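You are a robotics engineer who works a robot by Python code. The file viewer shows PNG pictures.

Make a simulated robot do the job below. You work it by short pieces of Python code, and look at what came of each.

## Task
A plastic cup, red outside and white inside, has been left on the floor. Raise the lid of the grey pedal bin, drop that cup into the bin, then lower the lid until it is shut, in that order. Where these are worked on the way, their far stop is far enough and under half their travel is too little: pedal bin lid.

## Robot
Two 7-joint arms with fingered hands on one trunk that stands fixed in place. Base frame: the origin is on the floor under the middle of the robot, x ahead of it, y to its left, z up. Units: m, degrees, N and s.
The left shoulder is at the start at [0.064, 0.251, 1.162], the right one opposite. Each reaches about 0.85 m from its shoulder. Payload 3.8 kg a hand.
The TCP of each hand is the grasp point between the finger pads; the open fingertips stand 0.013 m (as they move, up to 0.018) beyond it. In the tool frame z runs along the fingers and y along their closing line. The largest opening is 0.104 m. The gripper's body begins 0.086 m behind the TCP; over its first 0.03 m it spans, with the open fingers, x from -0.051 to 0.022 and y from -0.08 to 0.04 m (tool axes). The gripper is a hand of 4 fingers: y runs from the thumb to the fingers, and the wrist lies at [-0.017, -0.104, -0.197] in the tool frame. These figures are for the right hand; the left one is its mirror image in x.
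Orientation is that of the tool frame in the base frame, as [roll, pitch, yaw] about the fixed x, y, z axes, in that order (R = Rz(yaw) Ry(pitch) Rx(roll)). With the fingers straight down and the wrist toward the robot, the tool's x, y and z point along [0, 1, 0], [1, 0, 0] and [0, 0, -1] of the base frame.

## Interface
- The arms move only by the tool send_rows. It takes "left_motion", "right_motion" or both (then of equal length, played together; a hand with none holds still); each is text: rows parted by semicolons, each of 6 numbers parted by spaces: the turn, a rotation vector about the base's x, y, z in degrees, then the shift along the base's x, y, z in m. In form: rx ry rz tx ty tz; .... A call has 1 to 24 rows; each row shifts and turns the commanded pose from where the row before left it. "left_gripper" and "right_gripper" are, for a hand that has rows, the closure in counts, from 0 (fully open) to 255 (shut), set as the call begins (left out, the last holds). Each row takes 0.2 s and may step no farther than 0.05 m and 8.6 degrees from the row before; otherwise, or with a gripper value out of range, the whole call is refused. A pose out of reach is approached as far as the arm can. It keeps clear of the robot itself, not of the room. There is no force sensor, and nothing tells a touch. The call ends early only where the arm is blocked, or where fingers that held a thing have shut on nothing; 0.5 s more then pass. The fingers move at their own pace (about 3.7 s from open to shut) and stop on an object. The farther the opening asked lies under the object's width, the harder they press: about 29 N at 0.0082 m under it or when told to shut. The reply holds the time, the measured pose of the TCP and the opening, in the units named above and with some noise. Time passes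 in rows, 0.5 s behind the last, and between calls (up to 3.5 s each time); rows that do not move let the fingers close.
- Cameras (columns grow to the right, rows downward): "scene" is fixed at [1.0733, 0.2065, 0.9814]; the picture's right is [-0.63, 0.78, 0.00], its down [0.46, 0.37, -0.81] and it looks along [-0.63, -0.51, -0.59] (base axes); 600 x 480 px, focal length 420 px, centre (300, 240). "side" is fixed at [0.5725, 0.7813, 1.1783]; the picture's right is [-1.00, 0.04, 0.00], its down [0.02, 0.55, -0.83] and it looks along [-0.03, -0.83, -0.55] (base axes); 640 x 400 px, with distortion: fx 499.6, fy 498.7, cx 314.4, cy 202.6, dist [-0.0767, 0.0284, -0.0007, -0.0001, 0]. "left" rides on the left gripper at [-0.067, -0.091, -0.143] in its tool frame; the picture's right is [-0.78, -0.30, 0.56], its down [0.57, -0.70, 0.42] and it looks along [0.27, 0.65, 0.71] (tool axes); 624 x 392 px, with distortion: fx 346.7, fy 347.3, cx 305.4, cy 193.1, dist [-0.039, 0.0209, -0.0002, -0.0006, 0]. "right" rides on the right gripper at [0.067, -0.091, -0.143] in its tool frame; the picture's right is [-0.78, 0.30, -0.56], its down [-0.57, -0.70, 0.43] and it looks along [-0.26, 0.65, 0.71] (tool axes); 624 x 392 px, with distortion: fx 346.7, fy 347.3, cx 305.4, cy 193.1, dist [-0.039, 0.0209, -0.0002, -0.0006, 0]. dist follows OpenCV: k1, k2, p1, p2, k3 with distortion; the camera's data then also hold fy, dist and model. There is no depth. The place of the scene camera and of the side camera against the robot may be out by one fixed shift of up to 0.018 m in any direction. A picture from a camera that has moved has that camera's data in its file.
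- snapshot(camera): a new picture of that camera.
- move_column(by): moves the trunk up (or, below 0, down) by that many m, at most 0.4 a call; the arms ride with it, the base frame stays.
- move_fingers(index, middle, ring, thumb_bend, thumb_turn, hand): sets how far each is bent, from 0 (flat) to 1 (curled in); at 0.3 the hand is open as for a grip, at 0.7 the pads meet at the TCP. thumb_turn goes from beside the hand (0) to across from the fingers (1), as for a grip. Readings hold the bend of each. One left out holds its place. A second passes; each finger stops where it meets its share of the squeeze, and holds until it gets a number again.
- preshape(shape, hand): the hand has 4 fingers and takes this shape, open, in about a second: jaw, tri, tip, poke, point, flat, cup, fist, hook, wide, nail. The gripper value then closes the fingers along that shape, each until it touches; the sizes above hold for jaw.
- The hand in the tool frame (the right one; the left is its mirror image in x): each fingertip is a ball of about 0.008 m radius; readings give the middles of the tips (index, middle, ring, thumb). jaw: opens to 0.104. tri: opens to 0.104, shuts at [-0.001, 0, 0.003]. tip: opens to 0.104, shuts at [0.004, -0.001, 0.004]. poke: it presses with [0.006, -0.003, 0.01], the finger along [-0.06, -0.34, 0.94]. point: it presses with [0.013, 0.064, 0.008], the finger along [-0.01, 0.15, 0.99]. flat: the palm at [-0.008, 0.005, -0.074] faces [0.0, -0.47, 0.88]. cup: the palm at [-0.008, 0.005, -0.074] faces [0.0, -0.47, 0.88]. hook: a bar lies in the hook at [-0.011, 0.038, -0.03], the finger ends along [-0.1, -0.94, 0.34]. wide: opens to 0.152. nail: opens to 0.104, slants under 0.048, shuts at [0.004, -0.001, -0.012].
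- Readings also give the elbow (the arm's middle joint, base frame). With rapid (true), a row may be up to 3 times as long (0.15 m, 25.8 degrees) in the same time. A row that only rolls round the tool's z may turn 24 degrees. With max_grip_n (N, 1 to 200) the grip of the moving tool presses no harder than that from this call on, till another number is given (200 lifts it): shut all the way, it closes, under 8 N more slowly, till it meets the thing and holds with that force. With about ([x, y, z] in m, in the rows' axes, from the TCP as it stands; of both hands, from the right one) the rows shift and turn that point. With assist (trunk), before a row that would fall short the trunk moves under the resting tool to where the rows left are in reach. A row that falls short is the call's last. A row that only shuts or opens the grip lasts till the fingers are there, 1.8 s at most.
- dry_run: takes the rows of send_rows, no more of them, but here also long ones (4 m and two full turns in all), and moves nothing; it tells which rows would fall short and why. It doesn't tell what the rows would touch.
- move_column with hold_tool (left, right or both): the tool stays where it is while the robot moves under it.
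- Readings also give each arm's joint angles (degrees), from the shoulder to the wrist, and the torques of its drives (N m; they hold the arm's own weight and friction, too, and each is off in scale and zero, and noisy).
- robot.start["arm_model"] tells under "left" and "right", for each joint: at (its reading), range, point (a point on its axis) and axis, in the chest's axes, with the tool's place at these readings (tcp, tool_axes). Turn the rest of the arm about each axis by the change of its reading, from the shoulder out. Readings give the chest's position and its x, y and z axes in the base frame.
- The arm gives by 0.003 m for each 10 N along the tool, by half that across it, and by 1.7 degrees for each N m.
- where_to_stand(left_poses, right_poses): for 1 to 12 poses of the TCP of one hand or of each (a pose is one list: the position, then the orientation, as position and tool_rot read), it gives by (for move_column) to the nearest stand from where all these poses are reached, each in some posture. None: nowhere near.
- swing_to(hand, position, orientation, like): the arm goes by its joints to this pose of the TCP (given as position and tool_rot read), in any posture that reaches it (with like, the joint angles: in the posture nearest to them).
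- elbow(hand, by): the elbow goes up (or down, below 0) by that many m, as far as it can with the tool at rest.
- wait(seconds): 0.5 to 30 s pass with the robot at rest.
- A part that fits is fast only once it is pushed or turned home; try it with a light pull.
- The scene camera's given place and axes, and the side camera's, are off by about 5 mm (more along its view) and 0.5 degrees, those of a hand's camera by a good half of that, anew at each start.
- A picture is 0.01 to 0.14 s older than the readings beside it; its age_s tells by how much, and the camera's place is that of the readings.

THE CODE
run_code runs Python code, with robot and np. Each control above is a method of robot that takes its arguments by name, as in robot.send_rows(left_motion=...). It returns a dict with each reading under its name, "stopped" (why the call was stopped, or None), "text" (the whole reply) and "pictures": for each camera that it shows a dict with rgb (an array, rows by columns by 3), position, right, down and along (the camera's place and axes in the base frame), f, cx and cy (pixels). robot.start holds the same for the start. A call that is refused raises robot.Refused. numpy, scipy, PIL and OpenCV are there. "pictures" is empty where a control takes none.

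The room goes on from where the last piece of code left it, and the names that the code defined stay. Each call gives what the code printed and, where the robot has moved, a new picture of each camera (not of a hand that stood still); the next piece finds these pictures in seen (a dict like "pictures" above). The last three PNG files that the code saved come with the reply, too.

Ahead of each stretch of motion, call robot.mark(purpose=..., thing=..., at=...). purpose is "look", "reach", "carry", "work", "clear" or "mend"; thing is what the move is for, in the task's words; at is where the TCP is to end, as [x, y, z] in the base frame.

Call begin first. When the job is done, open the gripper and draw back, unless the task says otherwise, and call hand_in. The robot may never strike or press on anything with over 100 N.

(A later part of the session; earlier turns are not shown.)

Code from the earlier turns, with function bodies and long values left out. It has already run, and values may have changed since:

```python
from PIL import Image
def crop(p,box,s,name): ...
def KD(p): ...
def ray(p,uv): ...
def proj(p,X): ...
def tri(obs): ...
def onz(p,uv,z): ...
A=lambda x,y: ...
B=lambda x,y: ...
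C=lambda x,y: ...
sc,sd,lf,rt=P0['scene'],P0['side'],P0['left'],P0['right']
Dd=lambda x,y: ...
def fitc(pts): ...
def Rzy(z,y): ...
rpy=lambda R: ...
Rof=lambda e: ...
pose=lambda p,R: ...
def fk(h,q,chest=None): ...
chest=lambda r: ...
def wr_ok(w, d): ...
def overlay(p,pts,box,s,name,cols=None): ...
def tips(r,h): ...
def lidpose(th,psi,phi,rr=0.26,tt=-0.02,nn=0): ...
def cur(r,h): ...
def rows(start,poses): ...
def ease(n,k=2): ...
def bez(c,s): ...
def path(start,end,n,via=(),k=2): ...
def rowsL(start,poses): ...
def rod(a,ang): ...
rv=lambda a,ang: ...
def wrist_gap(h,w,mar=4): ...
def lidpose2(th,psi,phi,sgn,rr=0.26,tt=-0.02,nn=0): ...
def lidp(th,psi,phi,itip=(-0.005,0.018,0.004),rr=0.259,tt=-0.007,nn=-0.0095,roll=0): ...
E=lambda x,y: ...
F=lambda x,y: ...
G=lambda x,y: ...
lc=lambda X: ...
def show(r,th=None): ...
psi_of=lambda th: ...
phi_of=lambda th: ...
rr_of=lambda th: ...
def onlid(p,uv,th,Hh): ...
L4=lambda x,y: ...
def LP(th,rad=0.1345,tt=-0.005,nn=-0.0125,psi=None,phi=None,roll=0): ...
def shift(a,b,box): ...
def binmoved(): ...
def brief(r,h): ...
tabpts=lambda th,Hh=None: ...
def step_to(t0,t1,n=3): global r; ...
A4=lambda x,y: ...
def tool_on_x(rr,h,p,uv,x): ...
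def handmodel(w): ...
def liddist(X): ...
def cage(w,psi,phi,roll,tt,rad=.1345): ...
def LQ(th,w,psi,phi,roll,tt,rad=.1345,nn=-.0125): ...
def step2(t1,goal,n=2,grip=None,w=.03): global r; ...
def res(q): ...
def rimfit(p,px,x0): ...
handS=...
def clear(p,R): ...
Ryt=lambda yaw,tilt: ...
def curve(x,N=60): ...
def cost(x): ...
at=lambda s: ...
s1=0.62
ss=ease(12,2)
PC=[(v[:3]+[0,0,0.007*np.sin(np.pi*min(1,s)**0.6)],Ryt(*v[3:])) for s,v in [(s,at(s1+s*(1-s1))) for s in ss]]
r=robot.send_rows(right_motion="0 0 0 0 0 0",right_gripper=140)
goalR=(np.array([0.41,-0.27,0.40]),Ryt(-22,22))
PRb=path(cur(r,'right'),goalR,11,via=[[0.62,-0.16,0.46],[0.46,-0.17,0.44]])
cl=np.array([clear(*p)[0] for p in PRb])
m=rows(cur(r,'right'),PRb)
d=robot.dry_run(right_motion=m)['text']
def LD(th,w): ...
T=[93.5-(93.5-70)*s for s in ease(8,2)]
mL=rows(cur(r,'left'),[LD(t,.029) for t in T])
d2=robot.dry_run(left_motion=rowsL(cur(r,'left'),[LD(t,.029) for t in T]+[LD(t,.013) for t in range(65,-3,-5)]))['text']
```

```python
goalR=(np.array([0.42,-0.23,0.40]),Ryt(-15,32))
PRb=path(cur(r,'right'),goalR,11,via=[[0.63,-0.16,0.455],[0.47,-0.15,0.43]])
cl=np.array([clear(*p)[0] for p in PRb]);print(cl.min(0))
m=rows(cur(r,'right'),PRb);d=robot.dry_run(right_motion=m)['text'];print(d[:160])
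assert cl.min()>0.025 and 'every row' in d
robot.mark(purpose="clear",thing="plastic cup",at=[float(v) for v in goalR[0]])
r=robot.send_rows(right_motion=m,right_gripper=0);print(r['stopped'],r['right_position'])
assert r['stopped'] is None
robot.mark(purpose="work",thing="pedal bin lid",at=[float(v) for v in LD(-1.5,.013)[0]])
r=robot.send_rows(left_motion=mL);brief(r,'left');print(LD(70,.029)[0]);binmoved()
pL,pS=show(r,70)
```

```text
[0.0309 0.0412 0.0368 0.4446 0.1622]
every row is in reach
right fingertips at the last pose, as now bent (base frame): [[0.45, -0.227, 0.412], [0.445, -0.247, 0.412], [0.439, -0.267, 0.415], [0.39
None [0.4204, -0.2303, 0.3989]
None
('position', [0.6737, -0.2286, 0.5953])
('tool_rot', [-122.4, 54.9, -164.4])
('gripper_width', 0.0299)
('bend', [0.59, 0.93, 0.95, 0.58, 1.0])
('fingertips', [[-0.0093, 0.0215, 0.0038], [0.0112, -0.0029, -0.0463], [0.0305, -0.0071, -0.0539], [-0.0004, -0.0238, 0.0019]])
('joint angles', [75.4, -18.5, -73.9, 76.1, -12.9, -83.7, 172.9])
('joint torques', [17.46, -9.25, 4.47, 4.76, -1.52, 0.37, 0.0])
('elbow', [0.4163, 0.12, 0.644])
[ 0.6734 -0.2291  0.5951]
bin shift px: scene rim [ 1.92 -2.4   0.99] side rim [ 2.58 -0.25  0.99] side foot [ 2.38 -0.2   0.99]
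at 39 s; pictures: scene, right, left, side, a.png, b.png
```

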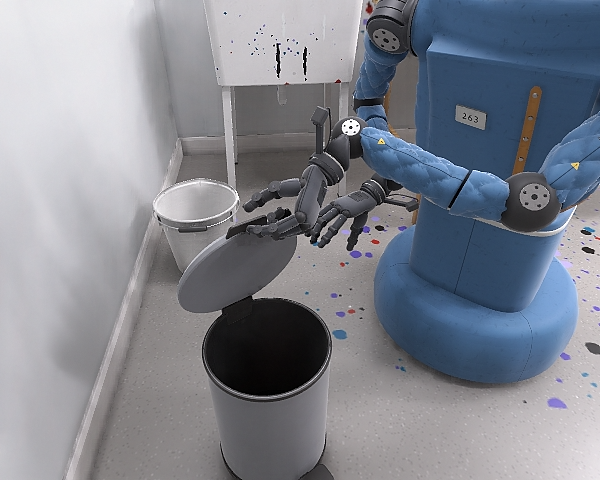

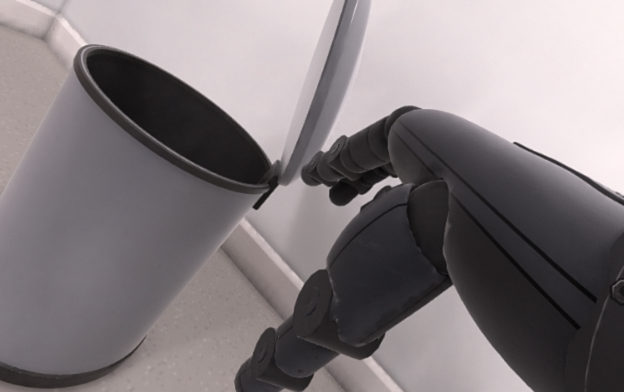

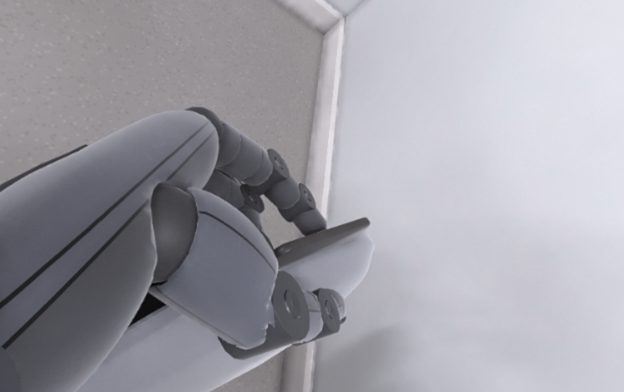

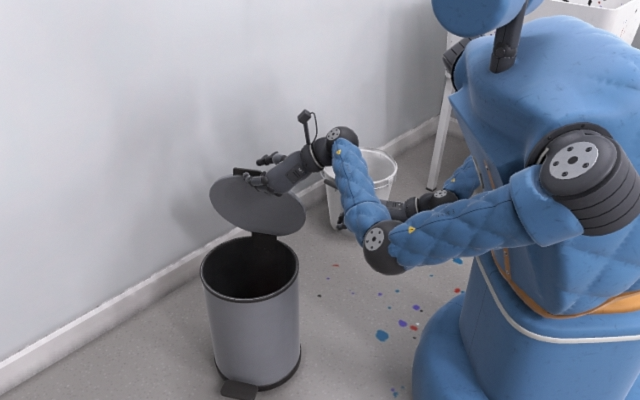

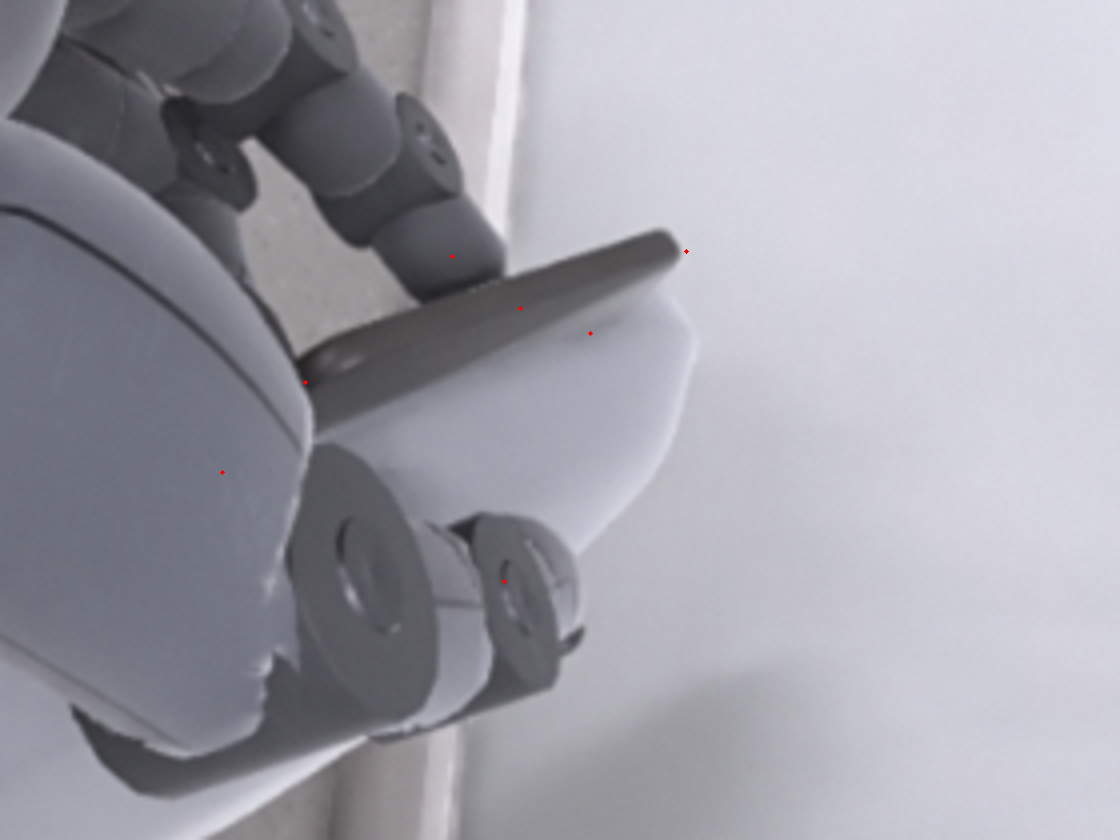

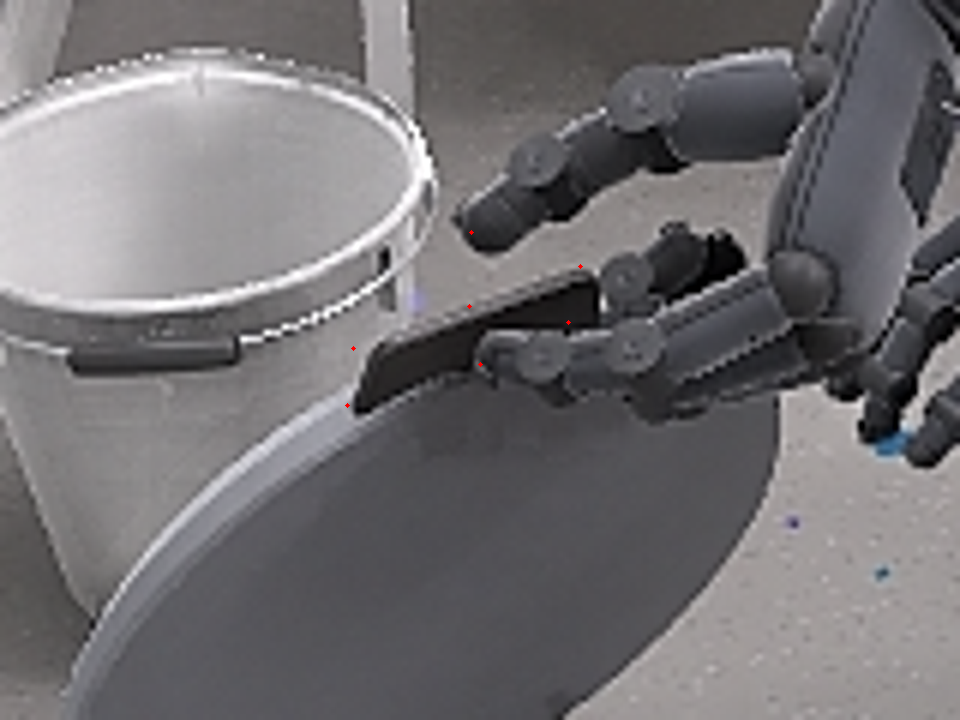

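```python
w=np.r_[.35,.7,np.ones(13),.8,.6,.4,.25,.15];T=70-71.5*np.cumsum(w)/w.sum()
m=rows(cur(r,'left'),[LD(t,.029) for t in T]);d=robot.dry_run(left_motion=m)['text'];assert 'every row' in d,d
r=robot.send_rows(left_motion=m);brief(r,'left');print(LD(T[-1],.029)[0]);binmoved()
pL,pS=show(r,0)
```

```text
None
('position', [0.7213, -0.0533, 0.3575])
('tool_rot', [-89.1, -0.8, -150.3])
('gripper_width', 0.0307)
('bend', [0.59, 0.93, 0.95, 0.58, 1.0])
('fingertips', [[-0.0093, 0.0215, 0.0038], [0.0112, -0.0029, -0.0463], [0.0305, -0.0071, -0.0539], [-0.0004, -0.0238, 0.0019]])
('joint angles', [58.7, 6.7, -50.7, 55.7, 71.7, -29.2, 126.3])
('joint torques', [19.11, -3.7, 3.53, 5.14, 0.31, 0.55, 0.0])
('elbow', [0.3756, 0.2648, 0.5718])
[ 0.7216 -0.0533  0.3591]
bin shift px: scene rim None side rim None side foot [ 2.38 -0.4   0.98]
at 43 s; pictures: scene, left, side, a.png, b.png
```

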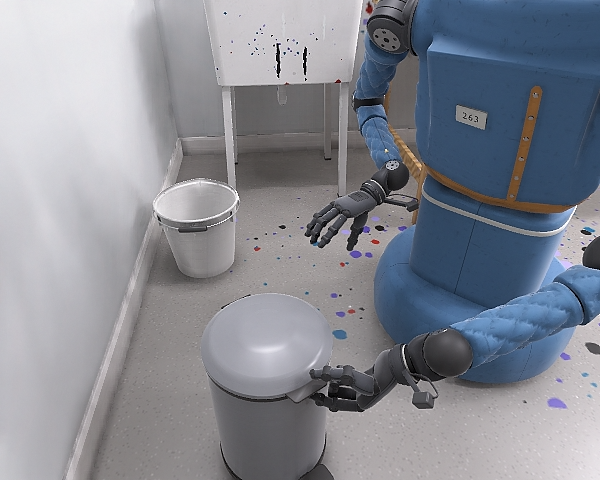

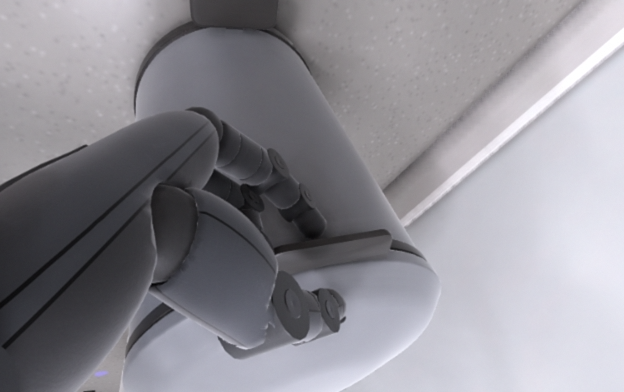

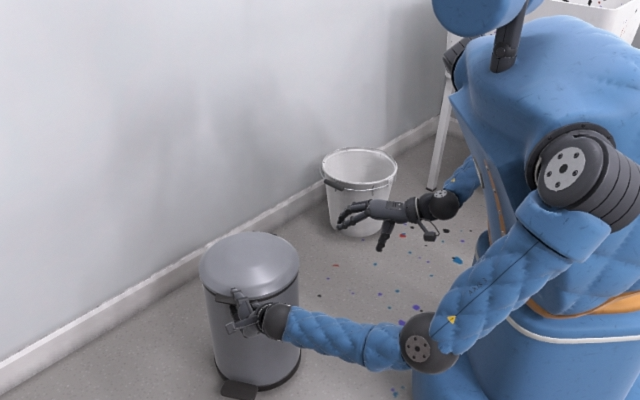

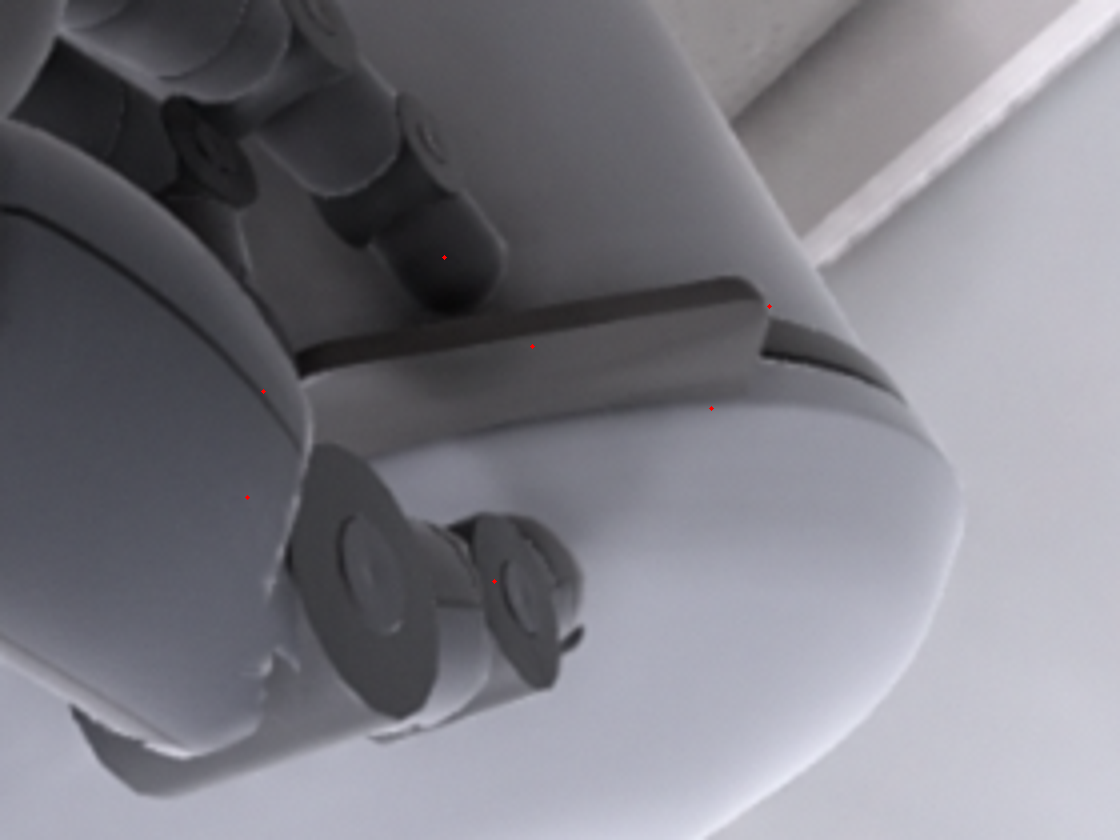

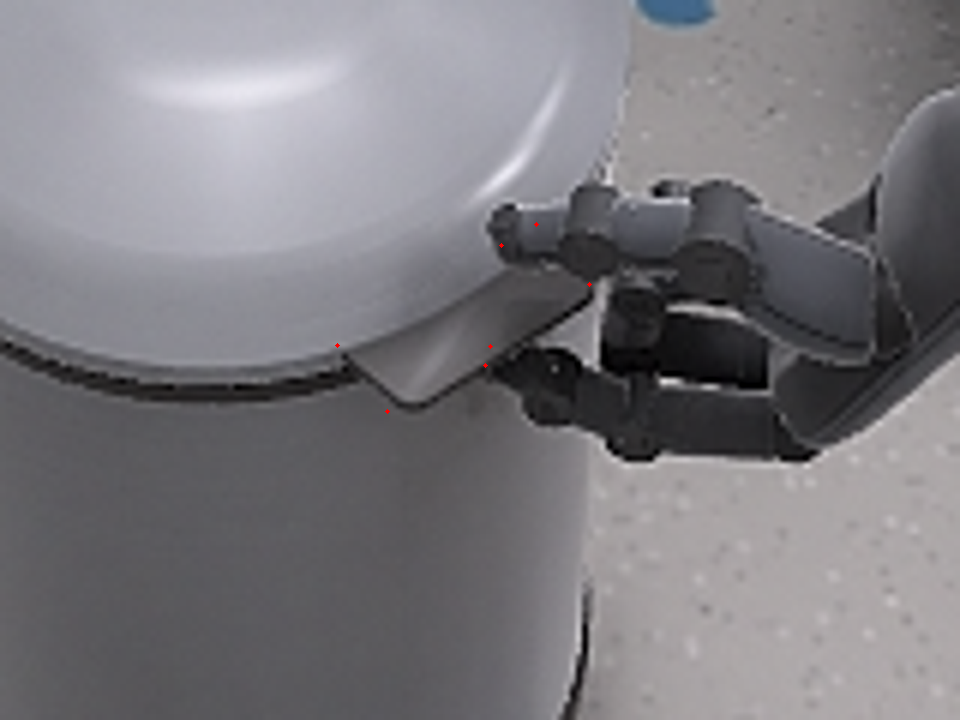

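```python
p_,R_=cur(r,'left');zz=R_[:,2]*[1,1,0];g=(p_-0.15*zz+[0,0,0.02],R_)
m=rows((p_,R_),path((p_,R_),g,7,via=[p_-0.09*zz]));d=robot.dry_run(left_motion=m)['text'];assert 'every row' in d,d
robot.mark(purpose="clear",thing="pedal bin lid",at=[float(v) for v in g[0]])
r=robot.send_rows(left_motion=m,left_gripper=0);brief(r,'left');print(r['right_gripper_width'])
s=robot.snapshot(camera='scene')['pictures']['scene'];d=robot.snapshot(camera='side')['pictures']['side']
print('lid',shift(sc,s,(195,290,335,412)),shift(sd,d,(194,228,300,312)),'foot',shift(sd,d,(208,360,300,398)),'bucket',shift(sc,s,(150,175,245,280)))
Image.fromarray(np.hstack([sc['rgb'][285:420,190:345],s['rgb'][285:420,190:345]])).resize((1240,540),Image.BICUBIC).save('a.png')
```

```text
None
('position', [0.6463, 0.0773, 0.3791])
('tool_rot', [-89.2, -0.8, -150.3])
('gripper_width', 0.0947)
('bend', [0.33, 0.93, 0.95, 0.35, 0.98])
('fingertips', [[-0.0129, 0.0537, 0.0052], [0.0112, -0.0029, -0.0463], [0.0305, -0.0071, -0.0539], [-0.0002, -0.0602, 0.0003]])
('joint angles', [44.7, 31.6, -46.7, 86.8, 72.4, -31.7, 132.6])
('joint torques', [14.37, 2.98, 4.89, 4.6, 0.56, 0.62, -0.08])
('elbow', [0.2992, 0.3987, 0.5706])
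0.1031
lid [ 1.85 -2.1   0.95] [ 2.   -0.11  0.95] foot [-0.36  0.61  0.72] bucket [-0.03 -0.11  0.99]
at 46 s; pictures: scene, left, side, a.png
```

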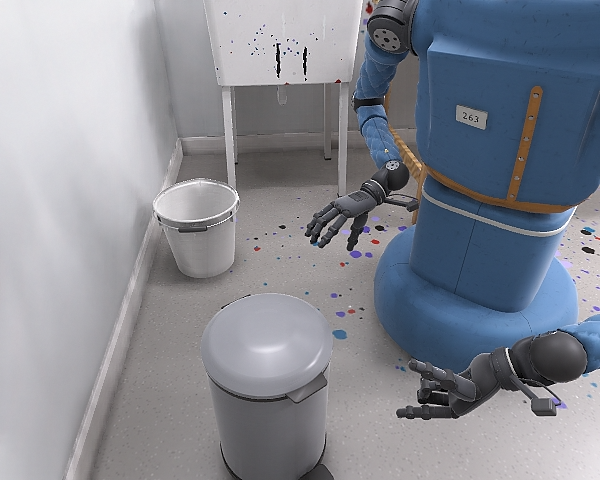

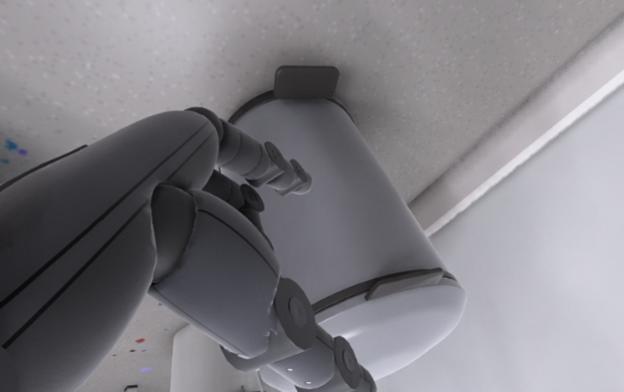

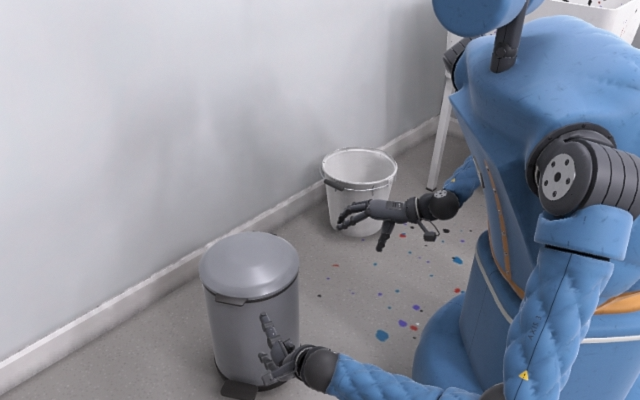

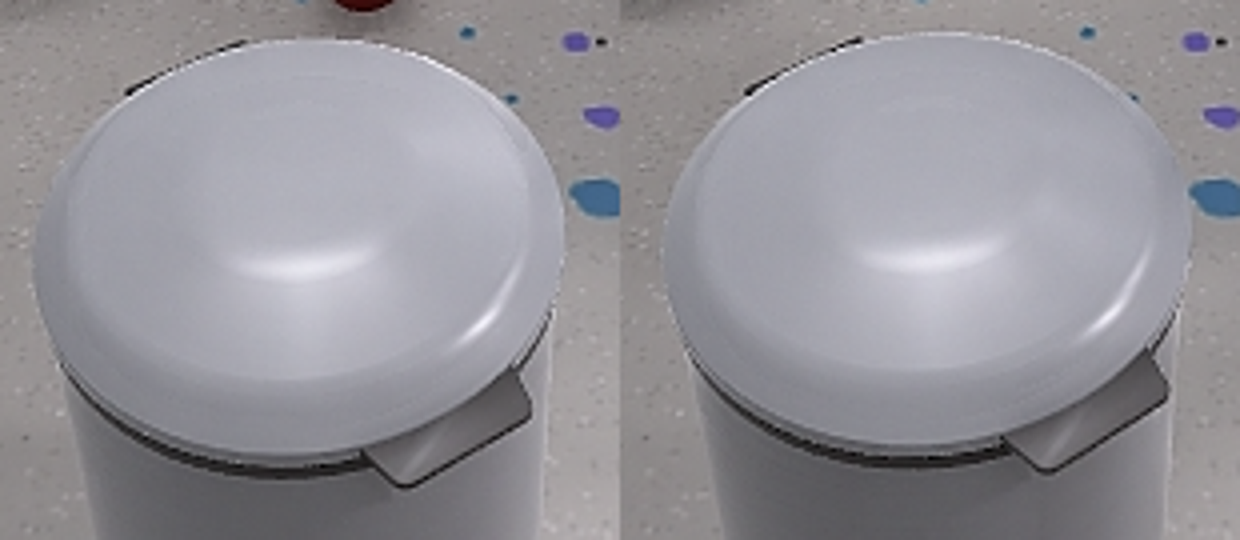

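Request:
hand_in()

```text
Handed in.
```

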